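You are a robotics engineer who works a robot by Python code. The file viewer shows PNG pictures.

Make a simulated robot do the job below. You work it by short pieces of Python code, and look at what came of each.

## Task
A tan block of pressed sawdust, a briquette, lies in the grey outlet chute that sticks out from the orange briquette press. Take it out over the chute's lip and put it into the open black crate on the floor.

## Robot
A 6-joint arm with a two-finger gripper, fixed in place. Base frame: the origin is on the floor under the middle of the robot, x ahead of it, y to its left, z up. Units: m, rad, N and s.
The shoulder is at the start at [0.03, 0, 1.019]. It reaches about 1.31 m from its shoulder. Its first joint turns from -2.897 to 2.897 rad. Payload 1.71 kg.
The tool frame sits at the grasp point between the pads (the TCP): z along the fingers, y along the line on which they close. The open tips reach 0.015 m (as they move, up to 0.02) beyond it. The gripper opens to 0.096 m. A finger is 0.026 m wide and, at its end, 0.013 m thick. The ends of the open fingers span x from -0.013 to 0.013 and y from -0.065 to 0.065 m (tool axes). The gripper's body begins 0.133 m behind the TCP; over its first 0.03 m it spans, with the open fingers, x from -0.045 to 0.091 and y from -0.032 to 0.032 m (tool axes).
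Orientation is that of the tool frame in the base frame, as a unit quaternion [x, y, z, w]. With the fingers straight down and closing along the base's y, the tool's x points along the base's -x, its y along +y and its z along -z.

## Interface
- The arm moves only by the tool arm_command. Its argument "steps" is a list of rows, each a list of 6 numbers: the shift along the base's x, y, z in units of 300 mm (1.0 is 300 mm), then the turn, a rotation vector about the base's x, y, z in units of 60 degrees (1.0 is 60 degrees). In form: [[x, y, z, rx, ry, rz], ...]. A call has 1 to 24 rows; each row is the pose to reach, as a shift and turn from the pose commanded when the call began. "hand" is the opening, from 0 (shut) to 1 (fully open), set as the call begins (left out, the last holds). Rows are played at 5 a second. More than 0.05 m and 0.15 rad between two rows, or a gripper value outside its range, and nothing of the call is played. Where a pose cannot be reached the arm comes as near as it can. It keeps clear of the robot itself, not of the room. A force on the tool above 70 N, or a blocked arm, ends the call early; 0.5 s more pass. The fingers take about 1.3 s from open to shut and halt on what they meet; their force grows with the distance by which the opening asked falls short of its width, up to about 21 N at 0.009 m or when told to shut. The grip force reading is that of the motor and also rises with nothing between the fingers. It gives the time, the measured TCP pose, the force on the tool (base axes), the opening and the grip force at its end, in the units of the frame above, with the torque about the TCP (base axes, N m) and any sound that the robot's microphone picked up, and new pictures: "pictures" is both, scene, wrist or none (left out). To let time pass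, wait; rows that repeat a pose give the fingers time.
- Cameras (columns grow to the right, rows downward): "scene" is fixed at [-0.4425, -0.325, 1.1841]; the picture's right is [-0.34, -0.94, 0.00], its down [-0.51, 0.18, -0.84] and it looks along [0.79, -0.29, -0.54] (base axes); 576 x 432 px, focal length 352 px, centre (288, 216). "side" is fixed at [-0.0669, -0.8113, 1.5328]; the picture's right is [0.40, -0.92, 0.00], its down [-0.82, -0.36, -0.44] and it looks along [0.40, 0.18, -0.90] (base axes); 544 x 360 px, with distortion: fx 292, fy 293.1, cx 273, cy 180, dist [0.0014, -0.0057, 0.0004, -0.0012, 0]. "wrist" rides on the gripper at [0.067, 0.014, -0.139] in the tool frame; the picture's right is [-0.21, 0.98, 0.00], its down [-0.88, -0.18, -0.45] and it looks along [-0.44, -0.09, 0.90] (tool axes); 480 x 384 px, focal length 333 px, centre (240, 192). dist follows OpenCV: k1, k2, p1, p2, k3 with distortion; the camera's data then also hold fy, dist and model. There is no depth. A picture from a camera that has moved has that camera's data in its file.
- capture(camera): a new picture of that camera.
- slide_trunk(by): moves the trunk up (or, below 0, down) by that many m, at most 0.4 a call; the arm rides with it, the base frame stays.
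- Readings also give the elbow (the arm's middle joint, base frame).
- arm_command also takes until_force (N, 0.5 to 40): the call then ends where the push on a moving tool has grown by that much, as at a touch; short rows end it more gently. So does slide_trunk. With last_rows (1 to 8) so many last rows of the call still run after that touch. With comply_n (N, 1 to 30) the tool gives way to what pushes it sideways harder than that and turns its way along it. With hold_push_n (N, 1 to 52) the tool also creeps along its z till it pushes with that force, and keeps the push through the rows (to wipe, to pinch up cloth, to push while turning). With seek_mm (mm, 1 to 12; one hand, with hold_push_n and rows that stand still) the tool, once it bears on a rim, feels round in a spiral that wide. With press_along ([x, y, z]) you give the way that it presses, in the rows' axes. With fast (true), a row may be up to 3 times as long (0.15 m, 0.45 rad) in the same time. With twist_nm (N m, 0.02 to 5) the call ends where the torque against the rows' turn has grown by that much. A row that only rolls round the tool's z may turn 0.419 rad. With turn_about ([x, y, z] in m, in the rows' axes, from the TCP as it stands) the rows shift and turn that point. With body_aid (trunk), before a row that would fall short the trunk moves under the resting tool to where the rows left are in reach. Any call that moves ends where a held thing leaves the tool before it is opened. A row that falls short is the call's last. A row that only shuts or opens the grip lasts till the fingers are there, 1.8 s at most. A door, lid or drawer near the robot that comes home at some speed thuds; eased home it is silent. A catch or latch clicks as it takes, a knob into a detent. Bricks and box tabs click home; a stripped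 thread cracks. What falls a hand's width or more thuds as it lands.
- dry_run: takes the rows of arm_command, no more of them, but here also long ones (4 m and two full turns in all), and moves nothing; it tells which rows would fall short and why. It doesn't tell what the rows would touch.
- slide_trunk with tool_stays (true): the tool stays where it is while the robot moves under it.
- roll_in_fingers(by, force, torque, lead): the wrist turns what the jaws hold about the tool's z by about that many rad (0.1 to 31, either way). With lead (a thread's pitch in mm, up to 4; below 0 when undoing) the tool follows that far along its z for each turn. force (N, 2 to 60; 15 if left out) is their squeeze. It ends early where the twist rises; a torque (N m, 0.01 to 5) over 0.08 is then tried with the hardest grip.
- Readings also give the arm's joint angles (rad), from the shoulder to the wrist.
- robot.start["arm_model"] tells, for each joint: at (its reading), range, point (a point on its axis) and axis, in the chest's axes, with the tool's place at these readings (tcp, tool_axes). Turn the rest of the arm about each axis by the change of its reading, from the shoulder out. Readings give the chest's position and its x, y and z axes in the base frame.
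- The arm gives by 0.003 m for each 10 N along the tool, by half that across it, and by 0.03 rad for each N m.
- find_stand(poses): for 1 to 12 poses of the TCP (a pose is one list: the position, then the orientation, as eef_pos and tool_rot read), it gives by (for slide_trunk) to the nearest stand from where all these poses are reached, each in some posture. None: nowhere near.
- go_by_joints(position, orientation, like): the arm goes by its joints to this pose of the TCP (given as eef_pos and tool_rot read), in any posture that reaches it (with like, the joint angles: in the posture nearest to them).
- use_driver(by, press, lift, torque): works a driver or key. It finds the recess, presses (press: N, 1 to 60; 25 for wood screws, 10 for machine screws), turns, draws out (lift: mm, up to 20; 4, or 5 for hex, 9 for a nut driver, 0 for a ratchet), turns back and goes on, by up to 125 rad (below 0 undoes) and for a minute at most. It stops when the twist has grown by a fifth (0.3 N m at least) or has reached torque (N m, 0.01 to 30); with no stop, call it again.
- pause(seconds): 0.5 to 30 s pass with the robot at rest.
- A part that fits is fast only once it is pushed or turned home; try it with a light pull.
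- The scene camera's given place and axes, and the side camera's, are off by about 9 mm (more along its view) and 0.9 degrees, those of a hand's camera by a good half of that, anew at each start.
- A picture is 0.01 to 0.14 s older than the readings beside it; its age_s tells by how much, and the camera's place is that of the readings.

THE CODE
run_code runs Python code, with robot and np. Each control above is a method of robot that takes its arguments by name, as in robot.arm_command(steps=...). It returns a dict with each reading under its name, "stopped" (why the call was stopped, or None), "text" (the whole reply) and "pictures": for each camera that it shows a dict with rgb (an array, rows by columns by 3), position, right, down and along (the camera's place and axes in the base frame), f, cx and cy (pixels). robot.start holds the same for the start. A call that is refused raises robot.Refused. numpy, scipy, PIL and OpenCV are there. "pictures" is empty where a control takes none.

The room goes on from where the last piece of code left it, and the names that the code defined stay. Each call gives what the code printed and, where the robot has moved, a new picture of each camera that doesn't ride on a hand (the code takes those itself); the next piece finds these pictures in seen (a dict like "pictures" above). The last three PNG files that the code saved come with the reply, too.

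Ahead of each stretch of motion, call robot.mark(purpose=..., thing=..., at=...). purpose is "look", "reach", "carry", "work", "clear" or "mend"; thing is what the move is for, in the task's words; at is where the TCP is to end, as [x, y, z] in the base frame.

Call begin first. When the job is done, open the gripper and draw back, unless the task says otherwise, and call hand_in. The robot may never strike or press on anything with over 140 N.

Request:
begin()

```text
The code runs in /workdir/runs/start0.
time: 0.0
eef_pos: [0.4243, -0.3524, 1.0386]
tool_rot: [0.0, 1.0, -0.001, -0.001]
wrist_force: [0.9, -0.5, 1.2]
moment: [-0.01, 0.0, 0.02]
opening: 0.096
grasp_force: 0.0
joint angles: [0.752, 0.019, 0.0, 2.07, 0.009, 1.559, -0.752]
elbow: [0.0363, -0.0066, 1.5187]
trunk travel left (down, up): [-0.186, 0.204]
chest position: [0.0162, -0.0001, 1.0186]
chest axes: [[0.9999, 0.0004, -0.0156], [-0.0004, 1.0, 0.0], [0.0156, 0.0, 0.9999]]
at 0 s; pictures: scene, side
```

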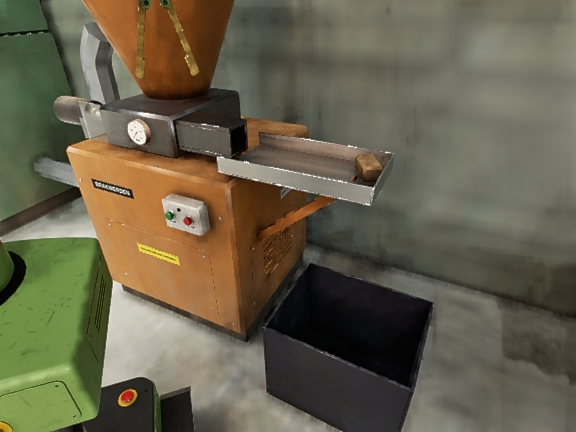

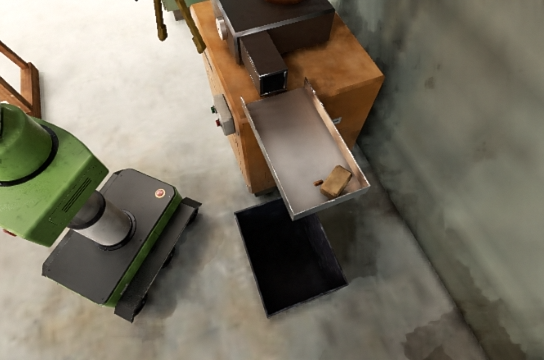

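```python
from PIL import Image
import cv2, os
print(os.getcwd())
print(robot.start.keys())
print(robot.start["arm_model"])
P={}
for c in ["scene","side","wrist"]:
    r=robot.capture(camera=c)
    p=r["pictures"][c]
    P[c]=p
    print(c,{k:v for k,v in p.items() if k!='rgb'})
    Image.fromarray(p['rgb']).resize((p['rgb'].shape[1]*2,p['rgb'].shape[0]*2),Image.LANCZOS).save(f"{c}0.png")
```

```text
/workdir/runs/start0
dict_keys(['stopped', 'text', 'time', 'eef_pos', 'tool_rot', 'wrist_force', 'moment', 'opening', 'grasp_force', 'joint angles', 'elbow', 'trunk travel left (down, up)', 'chest position', 'chest axes', 'pictures', 'arm_model'])
{'at': [0.75259, 0.0199, 0.0, 2.07066, 0.00925, 1.55945, -0.75294], 'range': [[-2.86234, 2.86234], [-0.90757, 1.46608], [0.0, 0.0], [0.48869, 2.9147], [-2.86234, 2.86234], [-2.00713, 2.00713], [-3.00197, 3.00197]], 'point': [[0.0169, 0.0, -0.1774], [0.0141, 0.0, 0.0006], [0.0139, -0.002, 0.1504], [0.0136, -0.0067, 0.4998], [0.3122, -0.2832, 0.2836], [0.3851, -0.3516, 0.2847], [0.3871, -0.3516, 0.2197]], 'axis': [[0.0156, 0.0, -0.9999], [0.0, 0.0, 0.0], [0.0, 0.0, 0.0], [0.0, 0.0, 0.0], [0.7298, -0.6836, 0.0114], [0.6833, 0.7298, 0.0198], [0.0301, -0.0011, -0.9996]], 'slides': [False, False, False, False, False, False, False], 'tcp': [0.3927, -0.3518, 0.0328], 'tool_axes': [[-0.9996, -0.0001, -0.0301], [-0.0001, 1.0, -0.0011], [0.0301, -0.0011, -0.9996]]}
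scene {'position': array([-0.4425, -0.325 ,  1.1841]), 'right': array([-0.3422, -0.9396,  0.    ]), 'down': array([-0.5062,  0.1843, -0.8425]), 'along': array([ 0.7917, -0.2883, -0.5387]), 'f': 351.5, 'cx': 288.0, 'cy': 216.0, 'age_s': 0.033}
side {'position': array([-0.0669, -0.8113,  1.5328]), 'right': array([ 0.4018, -0.9157,  0.    ]), 'down': array([-0.8231, -0.3612, -0.4382]), 'along': array([ 0.4013,  0.1761, -0.8989]), 'f': 292.0, 'cx': 273.0, 'cy': 180.0, 'fy': 293.1, 'dist': array([ 0.0014, -0.0057,  0.0004, -0.0012,  0.    ]), 'model': 'radial', 'age_s': 0.097}
wrist {'position': array([ 0.3584, -0.338 ,  1.1788]), 'right': array([ 2.056e-01,  9.787e-01, -6.000e-04]), 'down': array([ 0.8768, -0.1839,  0.4442]), 'along': array([ 0.4346, -0.0919, -0.8959]), 'f': 332.9, 'cx': 240.0, 'cy': 192.0, 'age_s': 0.026}
at 0 s; pictures: scene0.png, side0.png, wrist0.png
```

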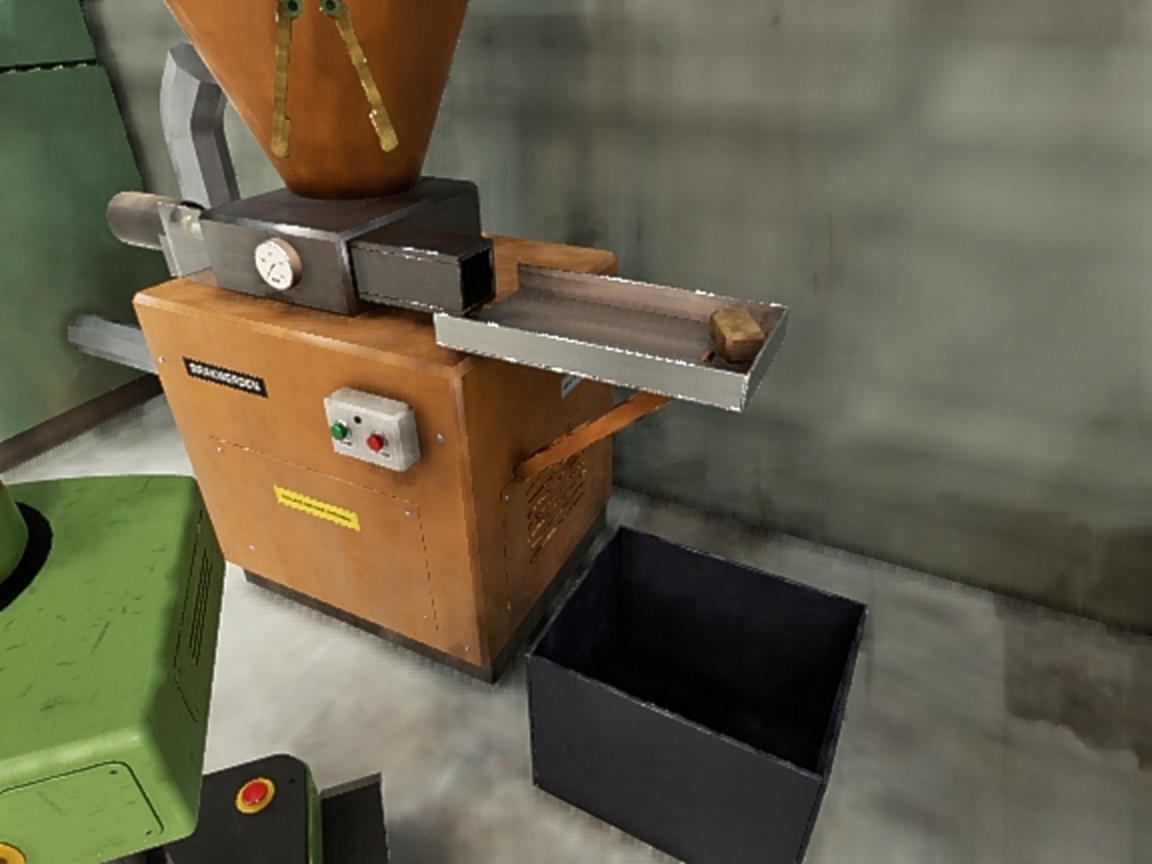

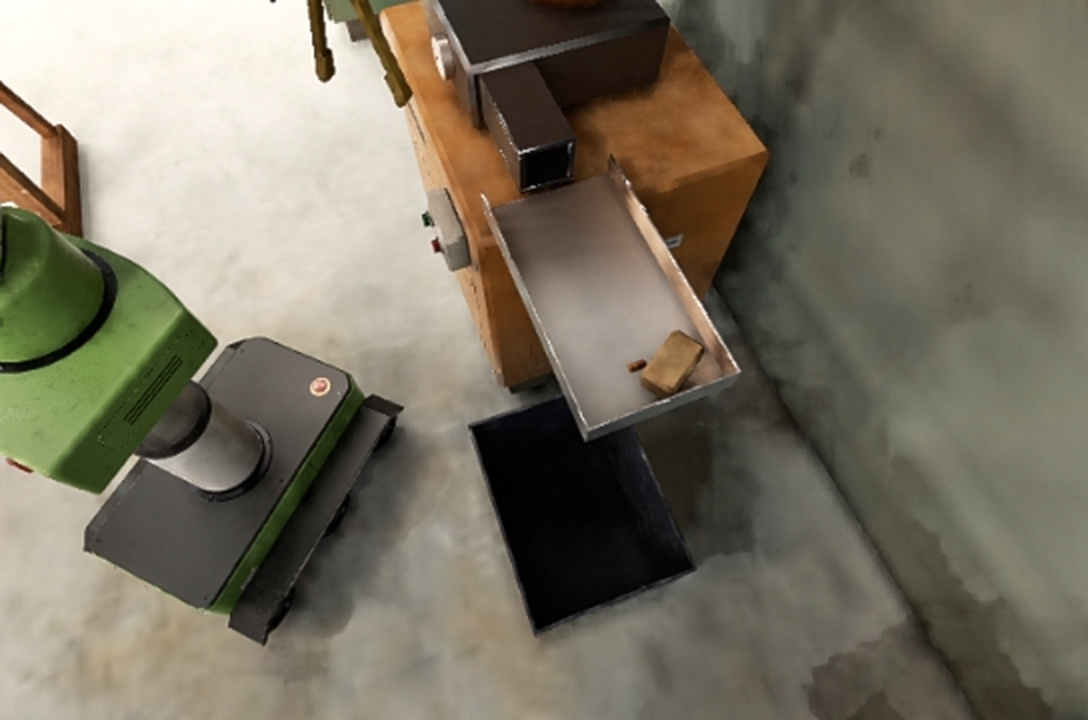

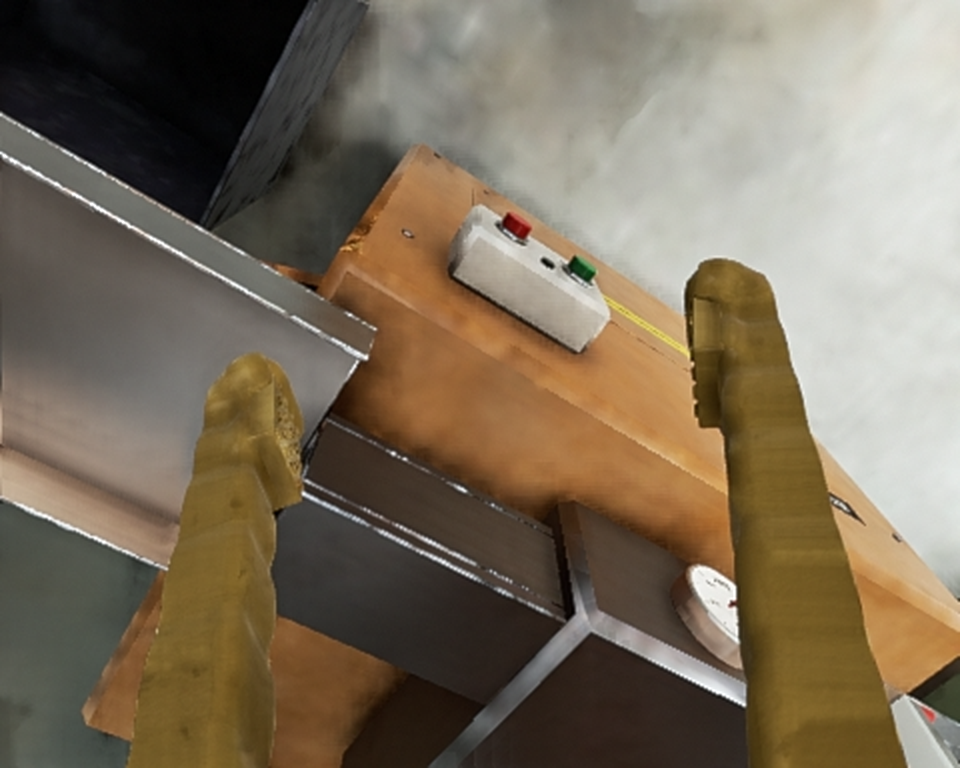

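```python
def crop(p,box,s,name,gamma=1.0):
    x0,y0,x1,y1=box
    im=p['rgb'][y0:y1,x0:x1].astype(np.float32)/255
    im=(im**gamma*255).astype(np.uint8)
    im=cv2.resize(im,None,fx=s,fy=s,interpolation=cv2.INTER_CUBIC)
    im=np.ascontiguousarray(im)
    for x in range((x0//10+1)*10,x1,10):
        X=int((x-x0+0.5)*s); cv2.line(im,(X,0),(X,8),(0,255,255),1); 
        if x%20==0 or s>=8: cv2.putText(im,str(x),(X-12,20),0,0.35,(0,255,255),1)
    for y in range((y0//10+1)*10,y1,10):
        Y=int((y-y0+0.5)*s); cv2.line(im,(0,Y),(8,Y),(0,255,255),1); 
        if y%20==0 or s>=8: cv2.putText(im,str(y),(10,Y+4),0,0.35,(0,255,255),1)
    Image.fromarray(im).save(name)
crop(P['scene'],(330,135,410,215),12,'a.png')
crop(P['side'],(285,150,380,230),12,'b.png')
crop(P['side'],(220,180,360,330),6,'c.png',0.5)
```

```text
at 0 s; pictures: a.png, b.png, c.png
```

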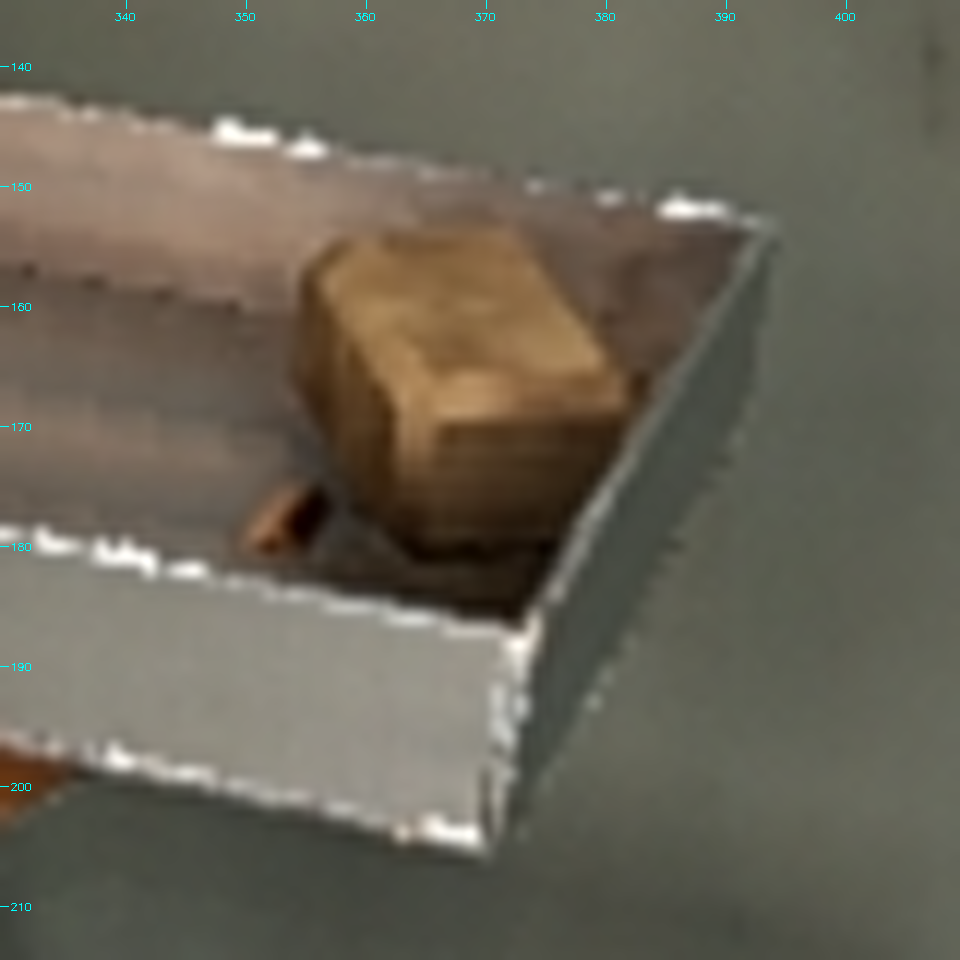

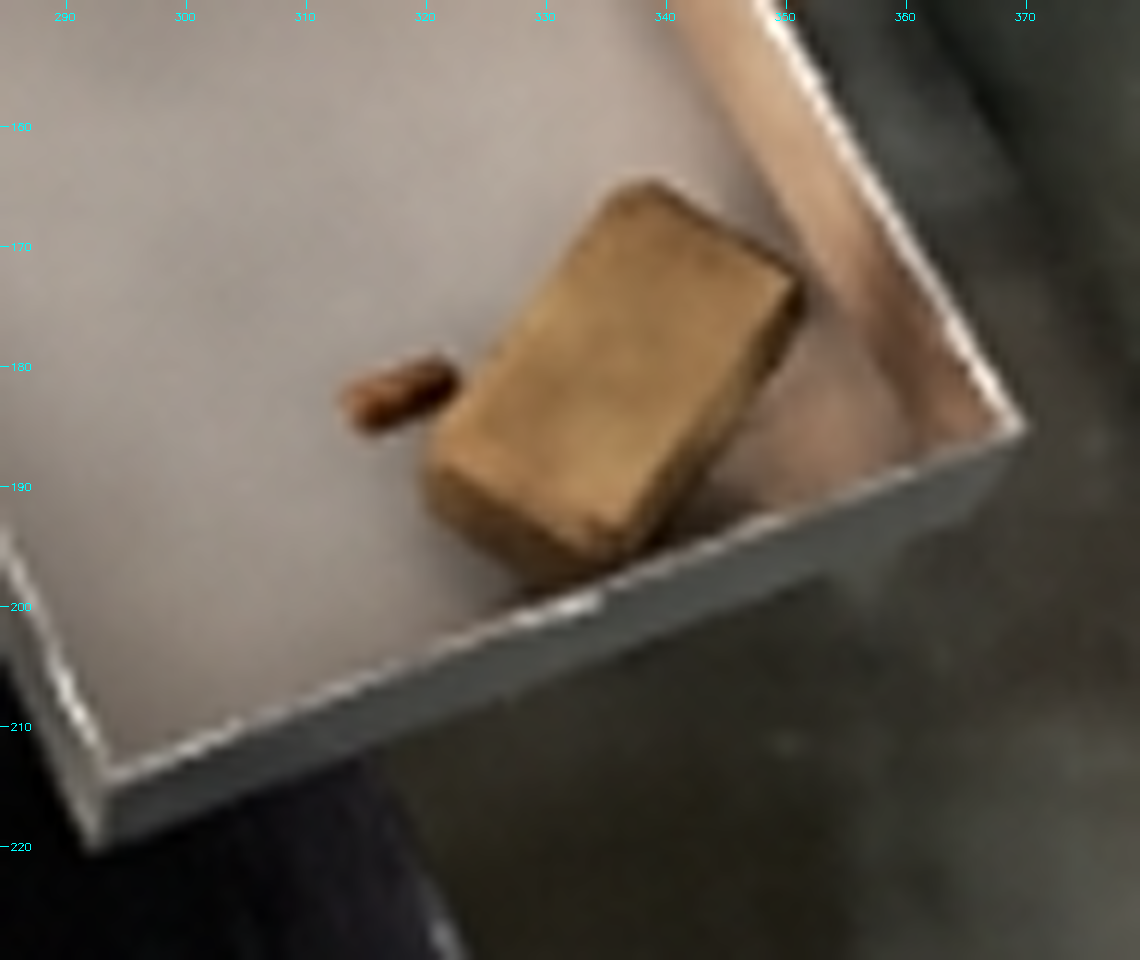

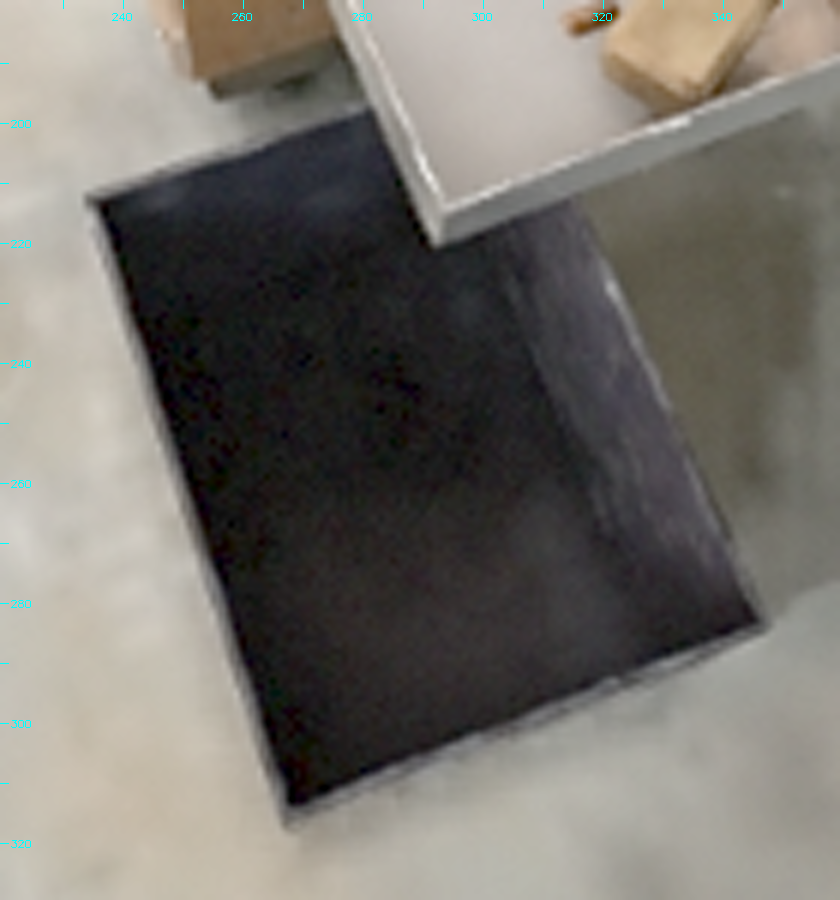

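```python
def ray(p,u,v):
    x=(u+0.5-p['cx'])/p['f']; y=(v+0.5-p['cy'])/p.get('fy',p['f'])
    if 'dist' in p:
        xy=cv2.undistortPoints(np.array([[[x,y]]],float),np.eye(3),np.array(p['dist'],float))[0,0]; x,y=xy
    d=p['along']+x*p['right']+y*p['down']
    return np.array(p['position']),d/np.linalg.norm(d)
def proj(p,X):
    d=np.array(X)-p['position']; z=d@p['along']; x=d@p['right']/z; y=d@p['down']/z
    if 'dist' in p:
        k1,k2,p1,p2,k3=p['dist']; r2=x*x+y*y; k=1+k1*r2+k2*r2*r2+k3*r2**3
        x,y=x*k+2*p1*x*y+p2*(r2+2*x*x), y*k+p1*(r2+2*y*y)+2*p2*x*y
    return np.array([x*p['f']+p['cx']-0.5,y*p.get('fy',p['f'])+p['cy']-0.5])
def tri(obs):
    A=np.zeros((3,3));b=np.zeros(3);rs=[]
    for p,uv in obs:
        o,d=ray(p,*uv);M=np.eye(3)-np.outer(d,d);A+=M;b+=M@o;rs.append((o,M))
    X=np.linalg.solve(A,b)
    return X,[float(np.linalg.norm(M@(X-o))) for o,M in rs]
def onz(p,uv,z):
    o,d=ray(p,*uv); return o+d*(z-o[2])/d[2]
np.set_printoptions(precision=4,suppress=True)
pts={
'chute near end top':((373,187.5),(293.5,214.5)),
'chute near end bot':((370.3,205),(292.3,220.5)),
'chute far end top':((393.8,153),(369.5,185)),
'chute near start top':((218,157),(241.3,97)),
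'chute far start top':((259,132),(305.5,78)),
'crate near left':((264.3,327),(234.3,212.3)),
'crate near right':((411.5,390),(267.5,317)),
'crate far right':((433.3,302),(347.5,283.7)),
'bit':((353.3,177.7),(318,182.3)),
'briq top c':((368,161.5),(336,180.5)),
}
for k,(a,b) in pts.items():
    X,e=tri([(P['scene'],a),(P['side'],b)]);print(k,X,np.round(e,4))
crop(P['scene'],(120,0,220,90),10,'a.png')
crop(P['side'],(135,0,225,70),10,'b.png')
crop(P['scene'],(250,250,450,432),5,'c.png',0.5)
for s in(-1,1):
    for c in ['scene','side','wrist']:
        print(s,c,proj(P[c],np.array([0.4243,-0.3524+s*0.0565,1.0386-0.015])))
```

```text
chute near end top [ 0.1863 -0.7638  0.7927] [0.0066 0.0066]
chute near end bot [ 0.1858 -0.7635  0.7444] [0.0061 0.0061]
chute far end top [ 0.3472 -0.9274  0.7955] [0.0097 0.0097]
chute near start top [ 0.4954 -0.455   0.7904] [0.0031 0.0031]
chute far start top [ 0.6538 -0.6196  0.7926] [0.0048 0.0048]
crate near left [ 0.2507 -0.496   0.3385] [0.0081 0.0081]
crate near right [-0.0631 -0.7914  0.3318] [0.007 0.007]
crate far right [ 0.1614 -1.0313  0.3425] [0.0136 0.0136]
bit [ 0.3222 -0.7905  0.7509] [0.0071 0.0071]
briq top c [ 0.3289 -0.836   0.7894] [0.0067 0.0067]
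-1 scene [191.4372  74.7864]
-1 side [203.5458  47.628 ]
-1 wrist [132.9647 195.0923]
1 scene [138.5142  78.3663]
1 side [164.8086  35.1123]
1 wrist [350.9554 153.0901]
at 0 s; pictures: a.png, b.png, c.png
```

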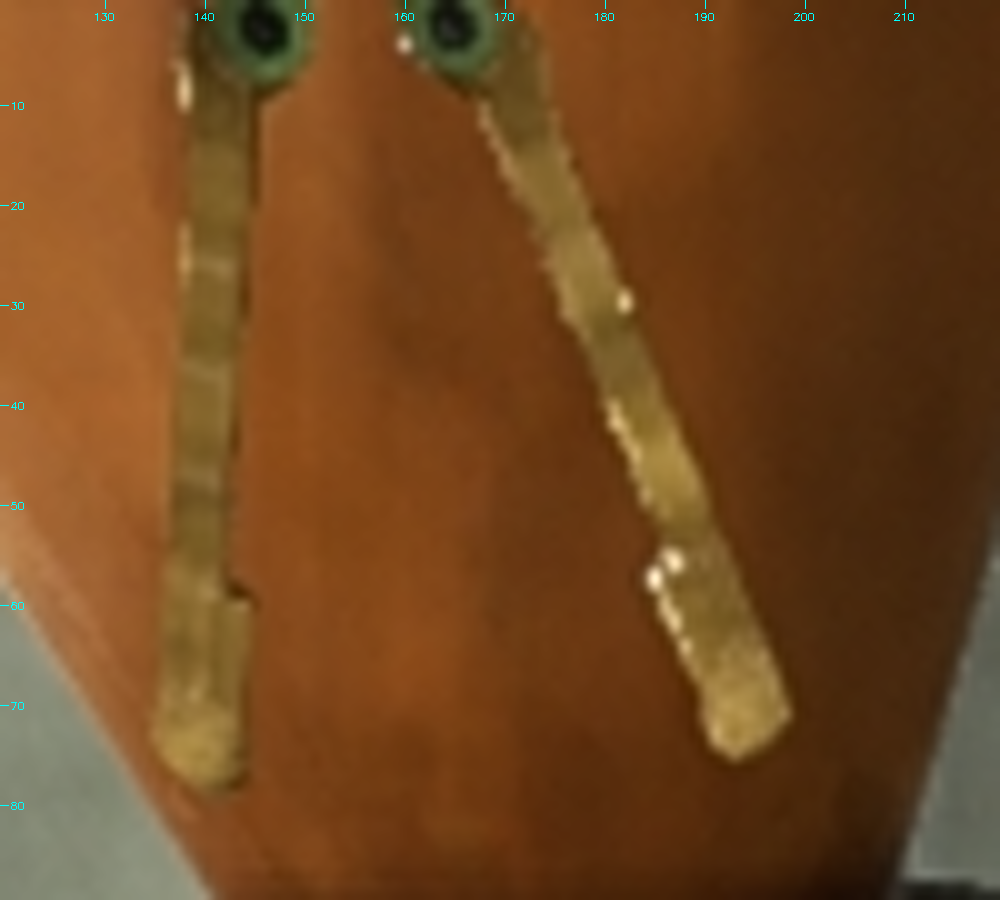

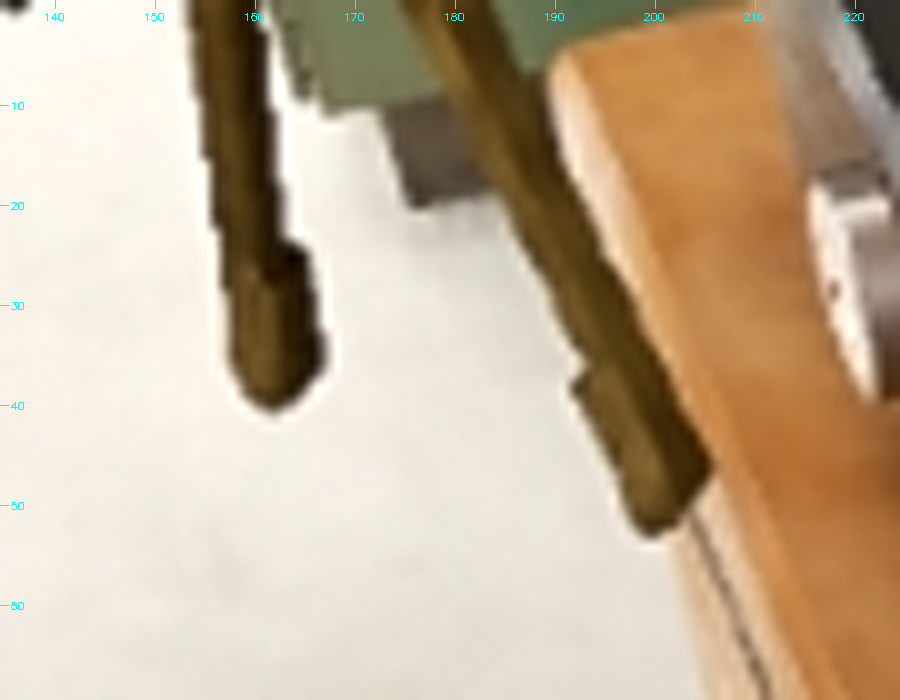

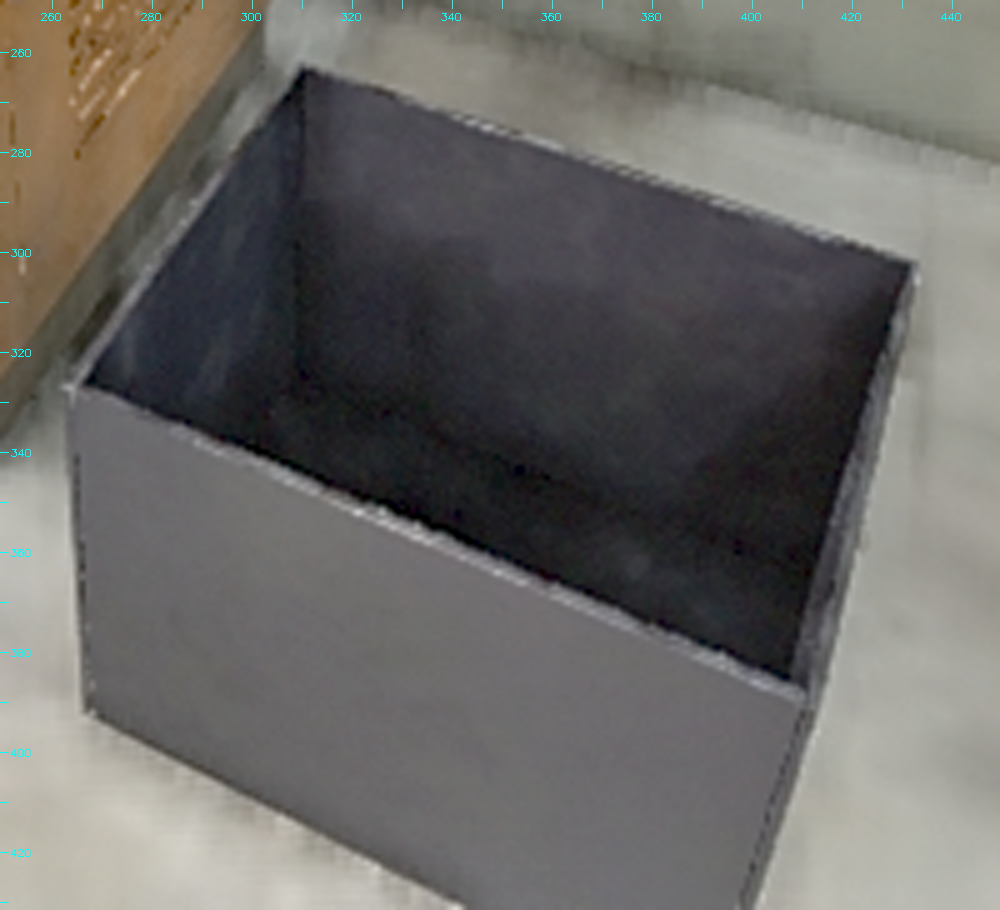

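```python
crop(P['scene'],(150,105,270,245),8,'a.png',0.8)
crop(P['side'],(200,15,320,145),8,'b.png',0.8)
crop(P['wrist'],(90,50,320,330),4,'c.png',0.8)
```

```text
at 0 s; pictures: a.png, b.png, c.png
```

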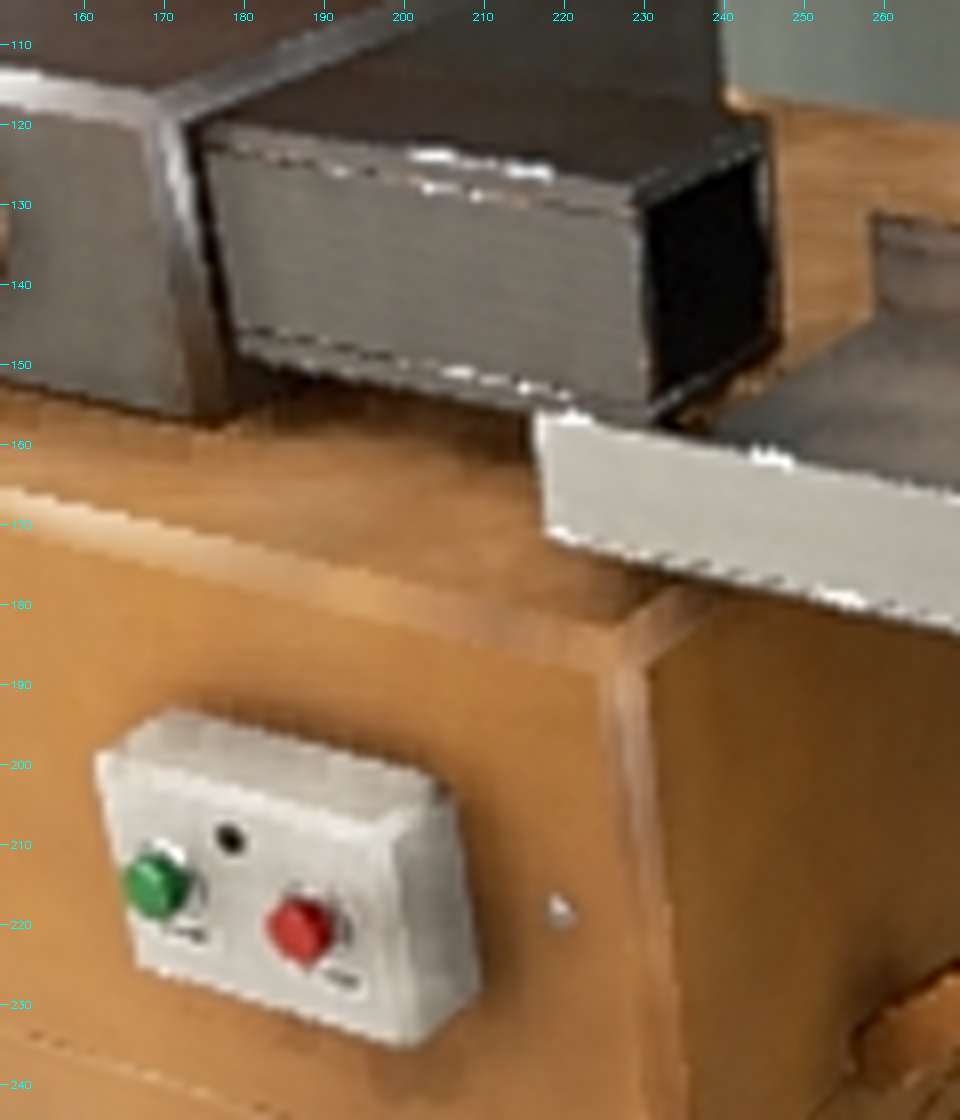

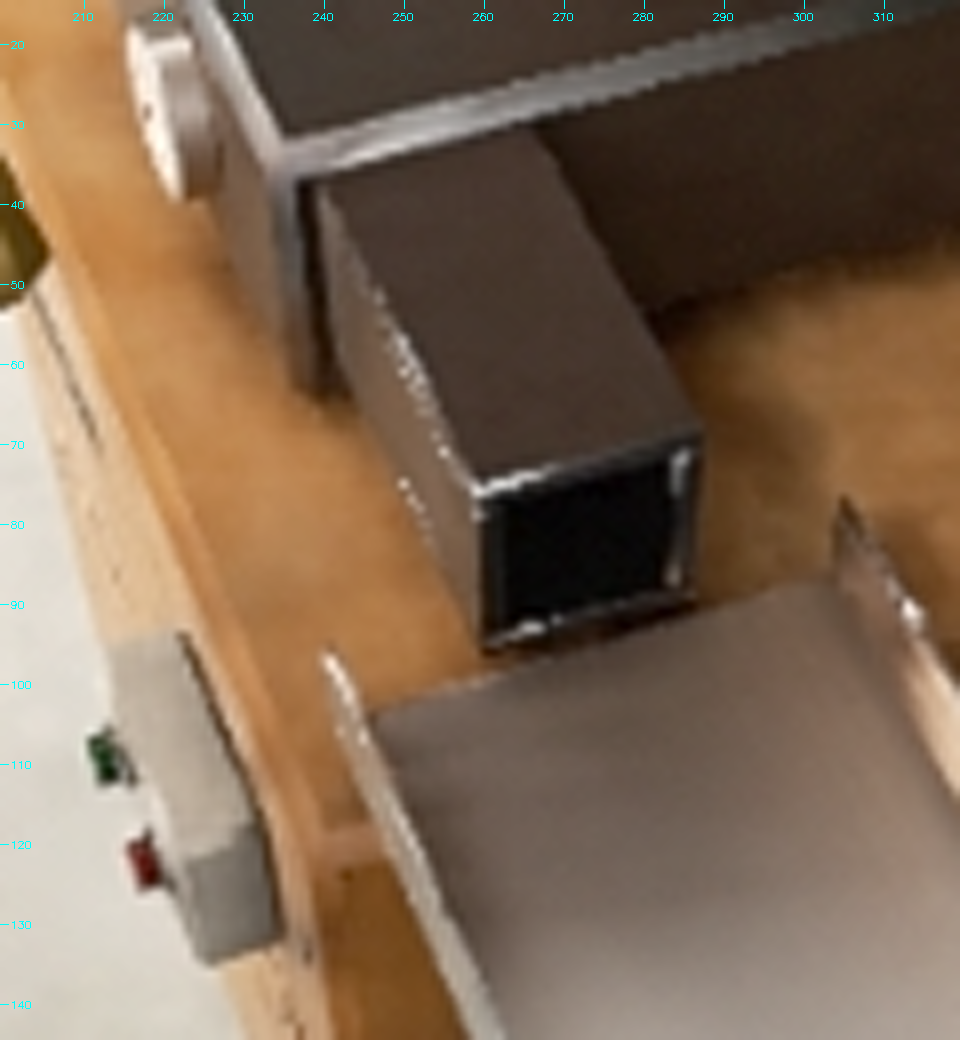

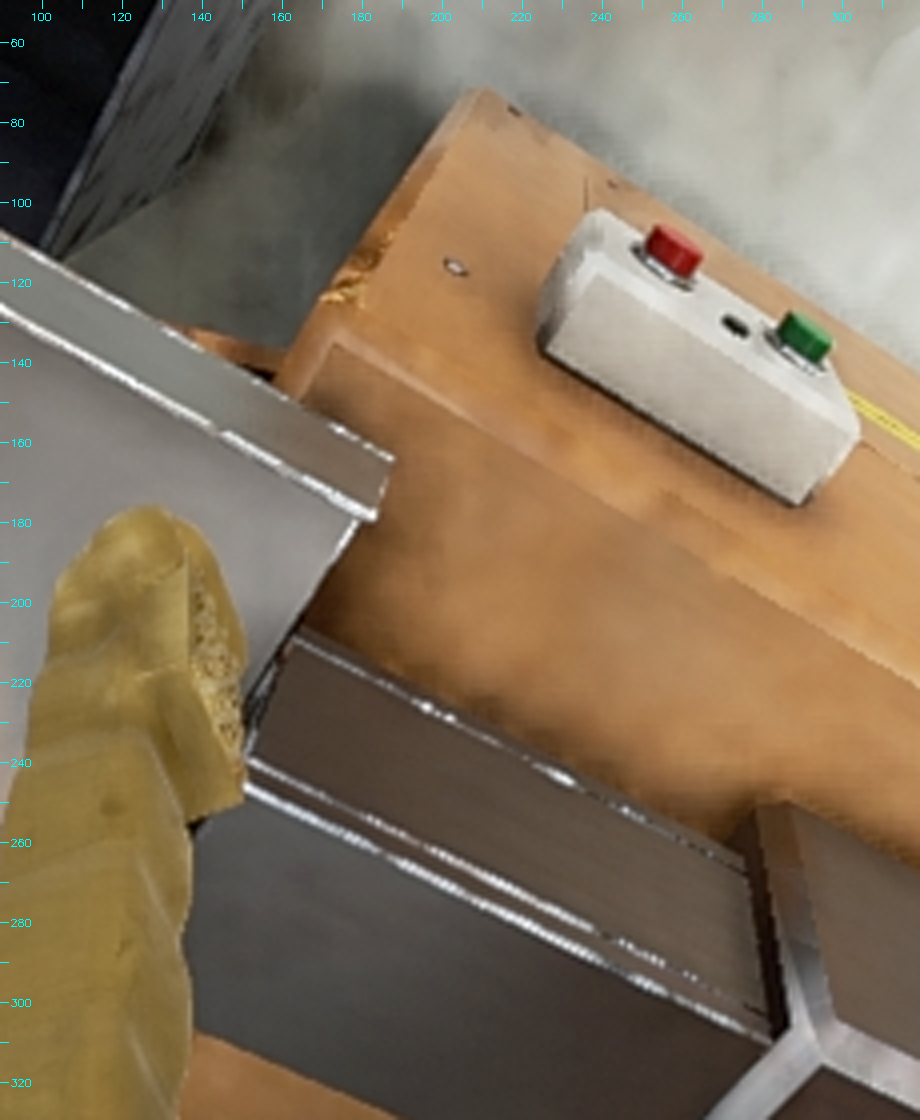

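```python
from scipy.optimize import least_squares
from scipy.spatial.transform import Rotation as R
OBS={
'cne_t':dict(scene=(373,187.5),side=(293.5,214.5)),
'cne_b':dict(scene=(370.3,205),side=(292.3,220.5)),
'cfe_t':dict(scene=(393.8,153),side=(369.5,185)),
'cns_t':dict(scene=(216.5,156.2),side=(240.4,96),wrist=(183.5,178.5)),
'cns_b':dict(scene=(218,172),wrist=(188,163.7)),
'cfs_t':dict(scene=(258.5,131.2),side=(305.2,76.5)),
'knl':dict(scene=(263.3,327),side=(234.0,212)),
'knl_b':dict(scene=(267,392)),
'knr':dict(scene=(411.5,389.5),side=(267.5,317)),
'kfr':dict(scene=(433.5,302),side=(348,283.7)),
'kfl':dict(scene=(310,262.5)),
'bit':dict(scene=(353.3,177.7),side=(318,182.3)),
'red':dict(scene=(187,220.6),side=(217.3,122.3),wrist=(258,112)),
'green':dict(scene=(169,215),side=(212.3,109.3),wrist=(291,133.5)),
'led':dict(scene=(178.3,209.2),wrist=(273.5,130.7)),
'screw':dict(scene=(219.5,218.2),wrist=(203.3,116)),
'blk':dict(scene=(169.8,118),side=(235,34.5),wrist=(291,309.5)),
'die':dict(scene=(228.8,128),side=(259,75.5),wrist=(150,246)),
'dief':dict(scene=(245.5,119.3),side=(287.3,68)),
'pc':dict(scene=(227.5,185.5),wrist=(173,133.5)),
}
tcp0=np.array(robot.start['eef_pos']); R0=R.from_quat(robot.start['tool_rot'])
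KN=[(tcp0+R0.apply([0,-0.0565,0.011]),dict(scene=(194,72.3),side=(201,48.7))),
    (tcp0+R0.apply([0,0.0565,0.011]),dict(scene=(139.5,75.3),side=(162,36)))]
def adj(p,d):
    q=dict(p); B=np.array([p['right'],p['down'],p['along']]).T
    U,_,Vt=np.linalg.svd(B); B=U@Vt
    B2=B@R.from_rotvec(d[3:]).as_matrix()
    q['position']=p['position']+B@d[:3]; q['right'],q['down'],q['along']=B2.T
    return q
def camof(v): return 'wrist' if v.startswith('w') else v
def bundle(OBS,KN,extra):
    names=list(OBS); x0=[np.zeros(18)]
    for n in names:
        o=OBS[n]
        if len(o)>1: x0.append(tri([(P[c],uv) for c,uv in o.items()])[0])
        else:
            c,uv=list(o.items())[0]; x0.append(onz(P[c],uv,0 if n.endswith('_b') else .33))
    x0=np.concatenate(x0)
    def un(x):
        D=dict(scene=x[:6],side=x[6:12],wrist=x[12:18])
        C={v:adj(P[v],D[camof(v)]) for v in P}
        return D,C,{n:x[18+3*i:21+3*i] for i,n in enumerate(names)}
    def f(x):
        D,C,X=un(x); r=[]
        for c in D:
            k=0.55 if c=='wrist' else 1
            r+=list(D[c][:3]/(np.array([.005,.005,.009])*k))+list(D[c][3:]/(0.009*k))
        for n in names:
            for c,uv in OBS[n].items(): r+=list((proj(C[c],X[n])-uv)/(0.6 if camof(c)!='wrist' else 1.0))
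        for Y,o in KN:
            for c,uv in o.items(): r+=list((proj(C[c],Y)-uv)/1.0)
        r+=extra(X)
        return np.array(r)
    s=least_squares(f,x0,loss='soft_l1',x_scale=0.01)
    return un(s.x)+(s,)
def extra(X):
    r=[X['knl_b'][2]/0.003]+list((X['knl_b']-X['knl'])[:2]/0.003)
    r+=[(X[k][2]-X['knl'][2])/0.002 for k in('knr','kfr','kfl')]
    r+=list((X['knl']+X['kfr']-X['knr']-X['kfl'])[:2]/0.003)
    r+=[(X['cne_t'][2]-X['cfe_t'][2])/0.001,(X['cns_t'][2]-X['cfs_t'][2])/0.001]
    return r
D,C,X,s=bundle(OBS,KN,extra)
print(D,s.cost,np.abs(s.fun).max())
for n in X: print(n,X[n],{c:np.round(proj(C[c],X[n])-uv,1) for c,uv in OBS[n].items()})
```

```text
{'scene': array([ 0.0008, -0.0004,  0.0146,  0.0033, -0.0114, -0.0028]), 'side': array([ 0.0019, -0.0019, -0.0065,  0.0002,  0.0043,  0.006 ]), 'wrist': array([-0.0017, -0.001 ,  0.0016, -0.0004, -0.002 ,  0.0028])} 9.12185642728579 1.8720069163147932
cne_t [ 0.1966 -0.7631  0.7869] {'scene': array([0. , 0.1]), 'side': array([ 0. , -0.1])}
cne_b [ 0.1958 -0.7627  0.7393] {'scene': array([0.3, 0.1]), 'side': array([-0.1, -0.3])}
cfe_t [ 0.3629 -0.9302  0.7868] {'scene': array([-0.3, -0.2]), 'side': array([0.1, 0.3])}
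cns_t [ 0.5145 -0.4477  0.7848] {'scene': array([0. , 0.2]), 'side': array([ 0. , -0.4]), 'wrist': array([-0.1, -0.2])}
cns_b [ 0.513  -0.4473  0.7373] {'scene': array([ 0.3, -0.1]), 'wrist': array([ 0.4, -0.1])}
cfs_t [ 0.6808 -0.6166  0.7849] {'scene': array([0., 0.]), 'side': array([-0., -0.])}
knl [ 0.2599 -0.4926  0.3368] {'scene': array([-0.2, -0.2]), 'side': array([0. , 0.6])}
knl_b [ 0.2597 -0.4924 -0.0001] {'scene': array([ 0., -0.])}
knr [-0.0534 -0.789   0.3369] {'scene': array([0.4, 0.2]), 'side': array([-0. , -1.1])}
kfr [ 0.1728 -1.0337  0.3369] {'scene': array([-0.5, -0.1]), 'side': array([0.1, 0.6])}
kfl [ 0.4859 -0.737   0.3367] {'scene': array([ 0., -0.])}
bit [ 0.3359 -0.7908  0.7434] {'scene': array([0., 0.]), 'side': array([-0., -0.])}
red [ 0.4937 -0.3366  0.605 ] {'scene': array([ 0.1, -0.1]), 'side': array([-0.2,  0.3]), 'wrist': array([0.2, 0.3])}
green [ 0.5429 -0.2875  0.6054] {'scene': array([-0.1,  0. ]), 'side': array([-0.3,  0.1]), 'wrist': array([-0.3,  0.3])}
led [ 0.5231 -0.3176  0.6313] {'scene': array([-0.1,  0. ]), 'wrist': array([-0.1,  0. ])}
screw [ 0.4812 -0.4307  0.6003] {'scene': array([ 0.1, -0. ]), 'wrist': array([ 0.2, -0.1])}
blk [ 0.7    -0.3436  0.8522] {'scene': array([0.1, 0.1]), 'side': array([-0.1, -0. ]), 'wrist': array([-0.,  0.])}
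die [ 0.568  -0.4963  0.8448] {'scene': array([-1.,  0.]), 'side': array([ 0.6, -0.2]), 'wrist': array([-0.3, -0.4])}
dief [ 0.6343 -0.5652  0.8437] {'scene': array([0.1, 0.1]), 'side': array([-0.1, -0.1])}
pc [ 0.4733 -0.4634  0.7094] {'scene': array([-0.1,  0. ]), 'wrist': array([-0.2,  0.1])}
at 0 s; pictures: none, as the robot has not moved
```

```python
for z in (0.775,0.78,0.785):
    print(z)
    for c,L in (('side',[(337.5,164.8),(351,172.8),(335.3,196.3),(320,187.2)]),('scene',[(355.5,155),(372,153.5),(382.5,168.5),(363.5,169.5)])):
        print(c,[np.round(onz(C[c],uv,z)[:2],4).tolist() for uv in L])
def boxpts(c,yaw,L,W,z0,z1):
    a=np.array([np.cos(yaw),np.sin(yaw),0]);b=np.array([-np.sin(yaw),np.cos(yaw),0])
    return [np.array([c[0],c[1],z])+sa*a*L/2+sb*b*W/2 for z in(z0,z1) for sa,sb in((1,1),(1,-1),(-1,-1),(-1,1))]
E=[(0,1),(1,2),(2,3),(3,0),(4,5),(5,6),(6,7),(7,4),(0,4),(1,5),(2,6),(3,7)]
def overlay(p,box,s,name,boxes,gamma=1.0):
    crop(p,box,s,name,gamma); im=np.array(Image.open(name))
    for B in boxes:
        uv=[((proj(p,Y)-box[:2]+0.5)*s).astype(int) for Y in B]
        for i,j in E: cv2.line(im,tuple(map(int,uv[i])),tuple(map(int,uv[j])),(0,255,0),1)
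    Image.fromarray(im).save(name)
B=boxpts((0.340,-0.838),np.radians(-10),0.083,0.046,0.741,0.783)
overlay(C['scene'],(330,135,410,215),12,'a.png',[B])
overlay(C['side'],(285,150,380,230),12,'b.png',[B])
```

```text
0.775
side [[0.3975, -0.8262], [0.3876, -0.871], [0.2978, -0.8514], [0.3073, -0.8023]]
scene [[0.4103, -0.8347], [0.4038, -0.8858], [0.3029, -0.8578], [0.3147, -0.8066]]
0.78
side [[0.3944, -0.8261], [0.3846, -0.8706], [0.2954, -0.8512], [0.3049, -0.8023]]
scene [[0.3998, -0.8284], [0.3934, -0.8789], [0.2938, -0.8512], [0.3054, -0.8006]]
0.785
side [[0.3914, -0.826], [0.3816, -0.8702], [0.293, -0.851], [0.3025, -0.8024]]
scene [[0.3893, -0.8221], [0.383, -0.872], [0.2846, -0.8447], [0.2961, -0.7947]]
at 0 s; pictures: a.png, b.png
```

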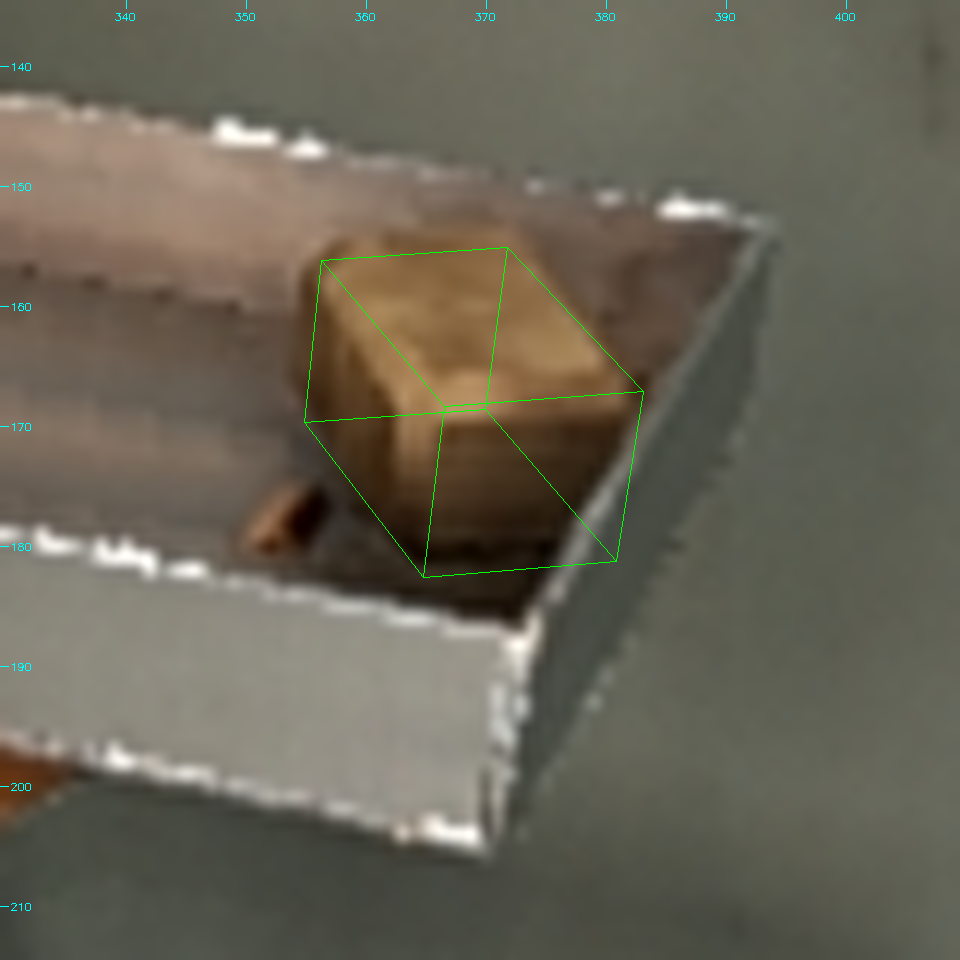

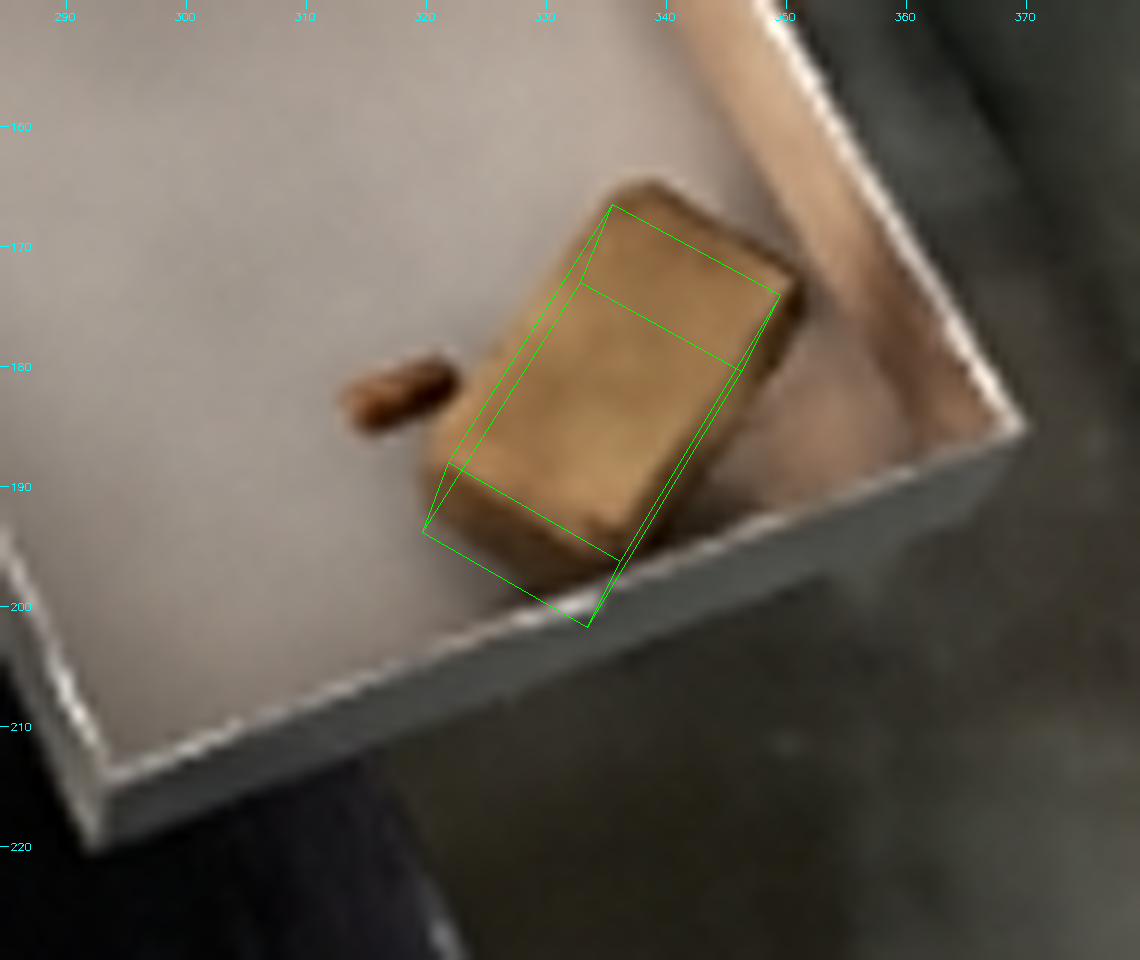

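```python
K=[X['knl'],X['knr'],X['kfr'],X['kfl']]
def kb(z): return [np.array([k[0],k[1],z]) for k in K]+K
# average several pictures to lower the grain
for c in ('scene','side','wrist'):
    ims=[robot.capture(camera=c)['pictures'][c]['rgb'].astype(float) for _ in range(6)]
    print(c,np.std(ims,axis=0).mean())
    C[c]['rgb']=np.mean(ims,axis=0)
overlay(C['scene'],(250,250,450,432),5,'a.png',[kb(0.0)],0.4)
overlay(C['side'],(220,180,360,330),6,'b.png',[kb(0.0)],0.4)
overlay(C['wrist'],(0,0,200,130),5,'c.png',[kb(0.0)],0.4)
def quat(yaw,tilt=0,az=None):
    r=R.from_euler('z',yaw)*R.from_quat([0,1,0,0])
    if tilt:
        if az is None: az=yaw
        r=R.from_rotvec(tilt*np.array([np.sin(az),-np.cos(az),0]))*r
    return r
O=X['cne_t'][:2]; U=np.array([0.709,0.705]); V=np.array([0.705,-0.709])
for (u,v) in [(0.12,-0.07),(0.05,-0.07),(-0.05,-0.05),(-0.09,0)]:
    xy=O+u*U+v*V; az=np.arctan2(xy[1],xy[0]-0.03)
    for tilt in (0,0.25):
        out=[]
        for z in (0.04,0.06,0.08,0.1,0.12,0.15,0.2):
            r=robot.find_stand(poses=[[*xy,z,*quat(az,tilt).as_quat()]])
            out.append((z,r.get('by')))
        print(u,v,xy,np.hypot(xy[0]-.03,xy[1]),tilt,out)
print(r)
```

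```text
scene 0.6662108486936719
side 0.6729559296713842
wrist 5.80401038842608
0.12 -0.07 [ 0.2323 -0.6288] 0.660583594787336 0 [(0.04, None), (0.06, None), (0.08, None), (0.1, None), (0.12, None), (0.15, None), (0.2, None)]
0.12 -0.07 [ 0.2323 -0.6288] 0.660583594787336 0.25 [(0.04, None), (0.06, None), (0.08, None), (0.1, None), (0.12, None), (0.15, None), (0.2, None)]
0.05 -0.07 [ 0.1827 -0.6782] 0.6951675561782725 0 [(0.04, None), (0.06, None), (0.08, None), (0.1, None), (0.12, None), (0.15, None), (0.2, None)]
0.05 -0.07 [ 0.1827 -0.6782] 0.6951675561782725 0.25 [(0.04, None), (0.06, None), (0.08, None), (0.1, None), (0.12, None), (0.15, None), (0.2, None)]
-0.05 -0.05 [ 0.1259 -0.7629] 0.7688778762692116 0 [(0.04, None), (0.06, None), (0.08, None), (0.1, None), (0.12, None), (0.15, None), (0.2, None)]
-0.05 -0.05 [ 0.1259 -0.7629] 0.7688778762692116 0.25 [(0.04, None), (0.06, None), (0.08, None), (0.1, None), (0.12, None), (0.15, None), (0.2, None)]
-0.09 0 [ 0.1327 -0.8265] 0.8328909990314273 0 [(0.04, None), (0.06, None), (0.08, None), (0.1, None), (0.12, None), (0.15, None), (0.2, None)]
-0.09 0 [ 0.1327 -0.8265] 0.8328909990314273 0.25 [(0.04, None), (0.06, None), (0.08, None), (0.1, None), (0.12, None), (0.15, None), (0.2, None)]
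{'stopped': None, 'text': 'by: None', 'by': None, 'pictures': {}}
at 0 s; pictures: scene, side, a.png, b.png, c.png
```

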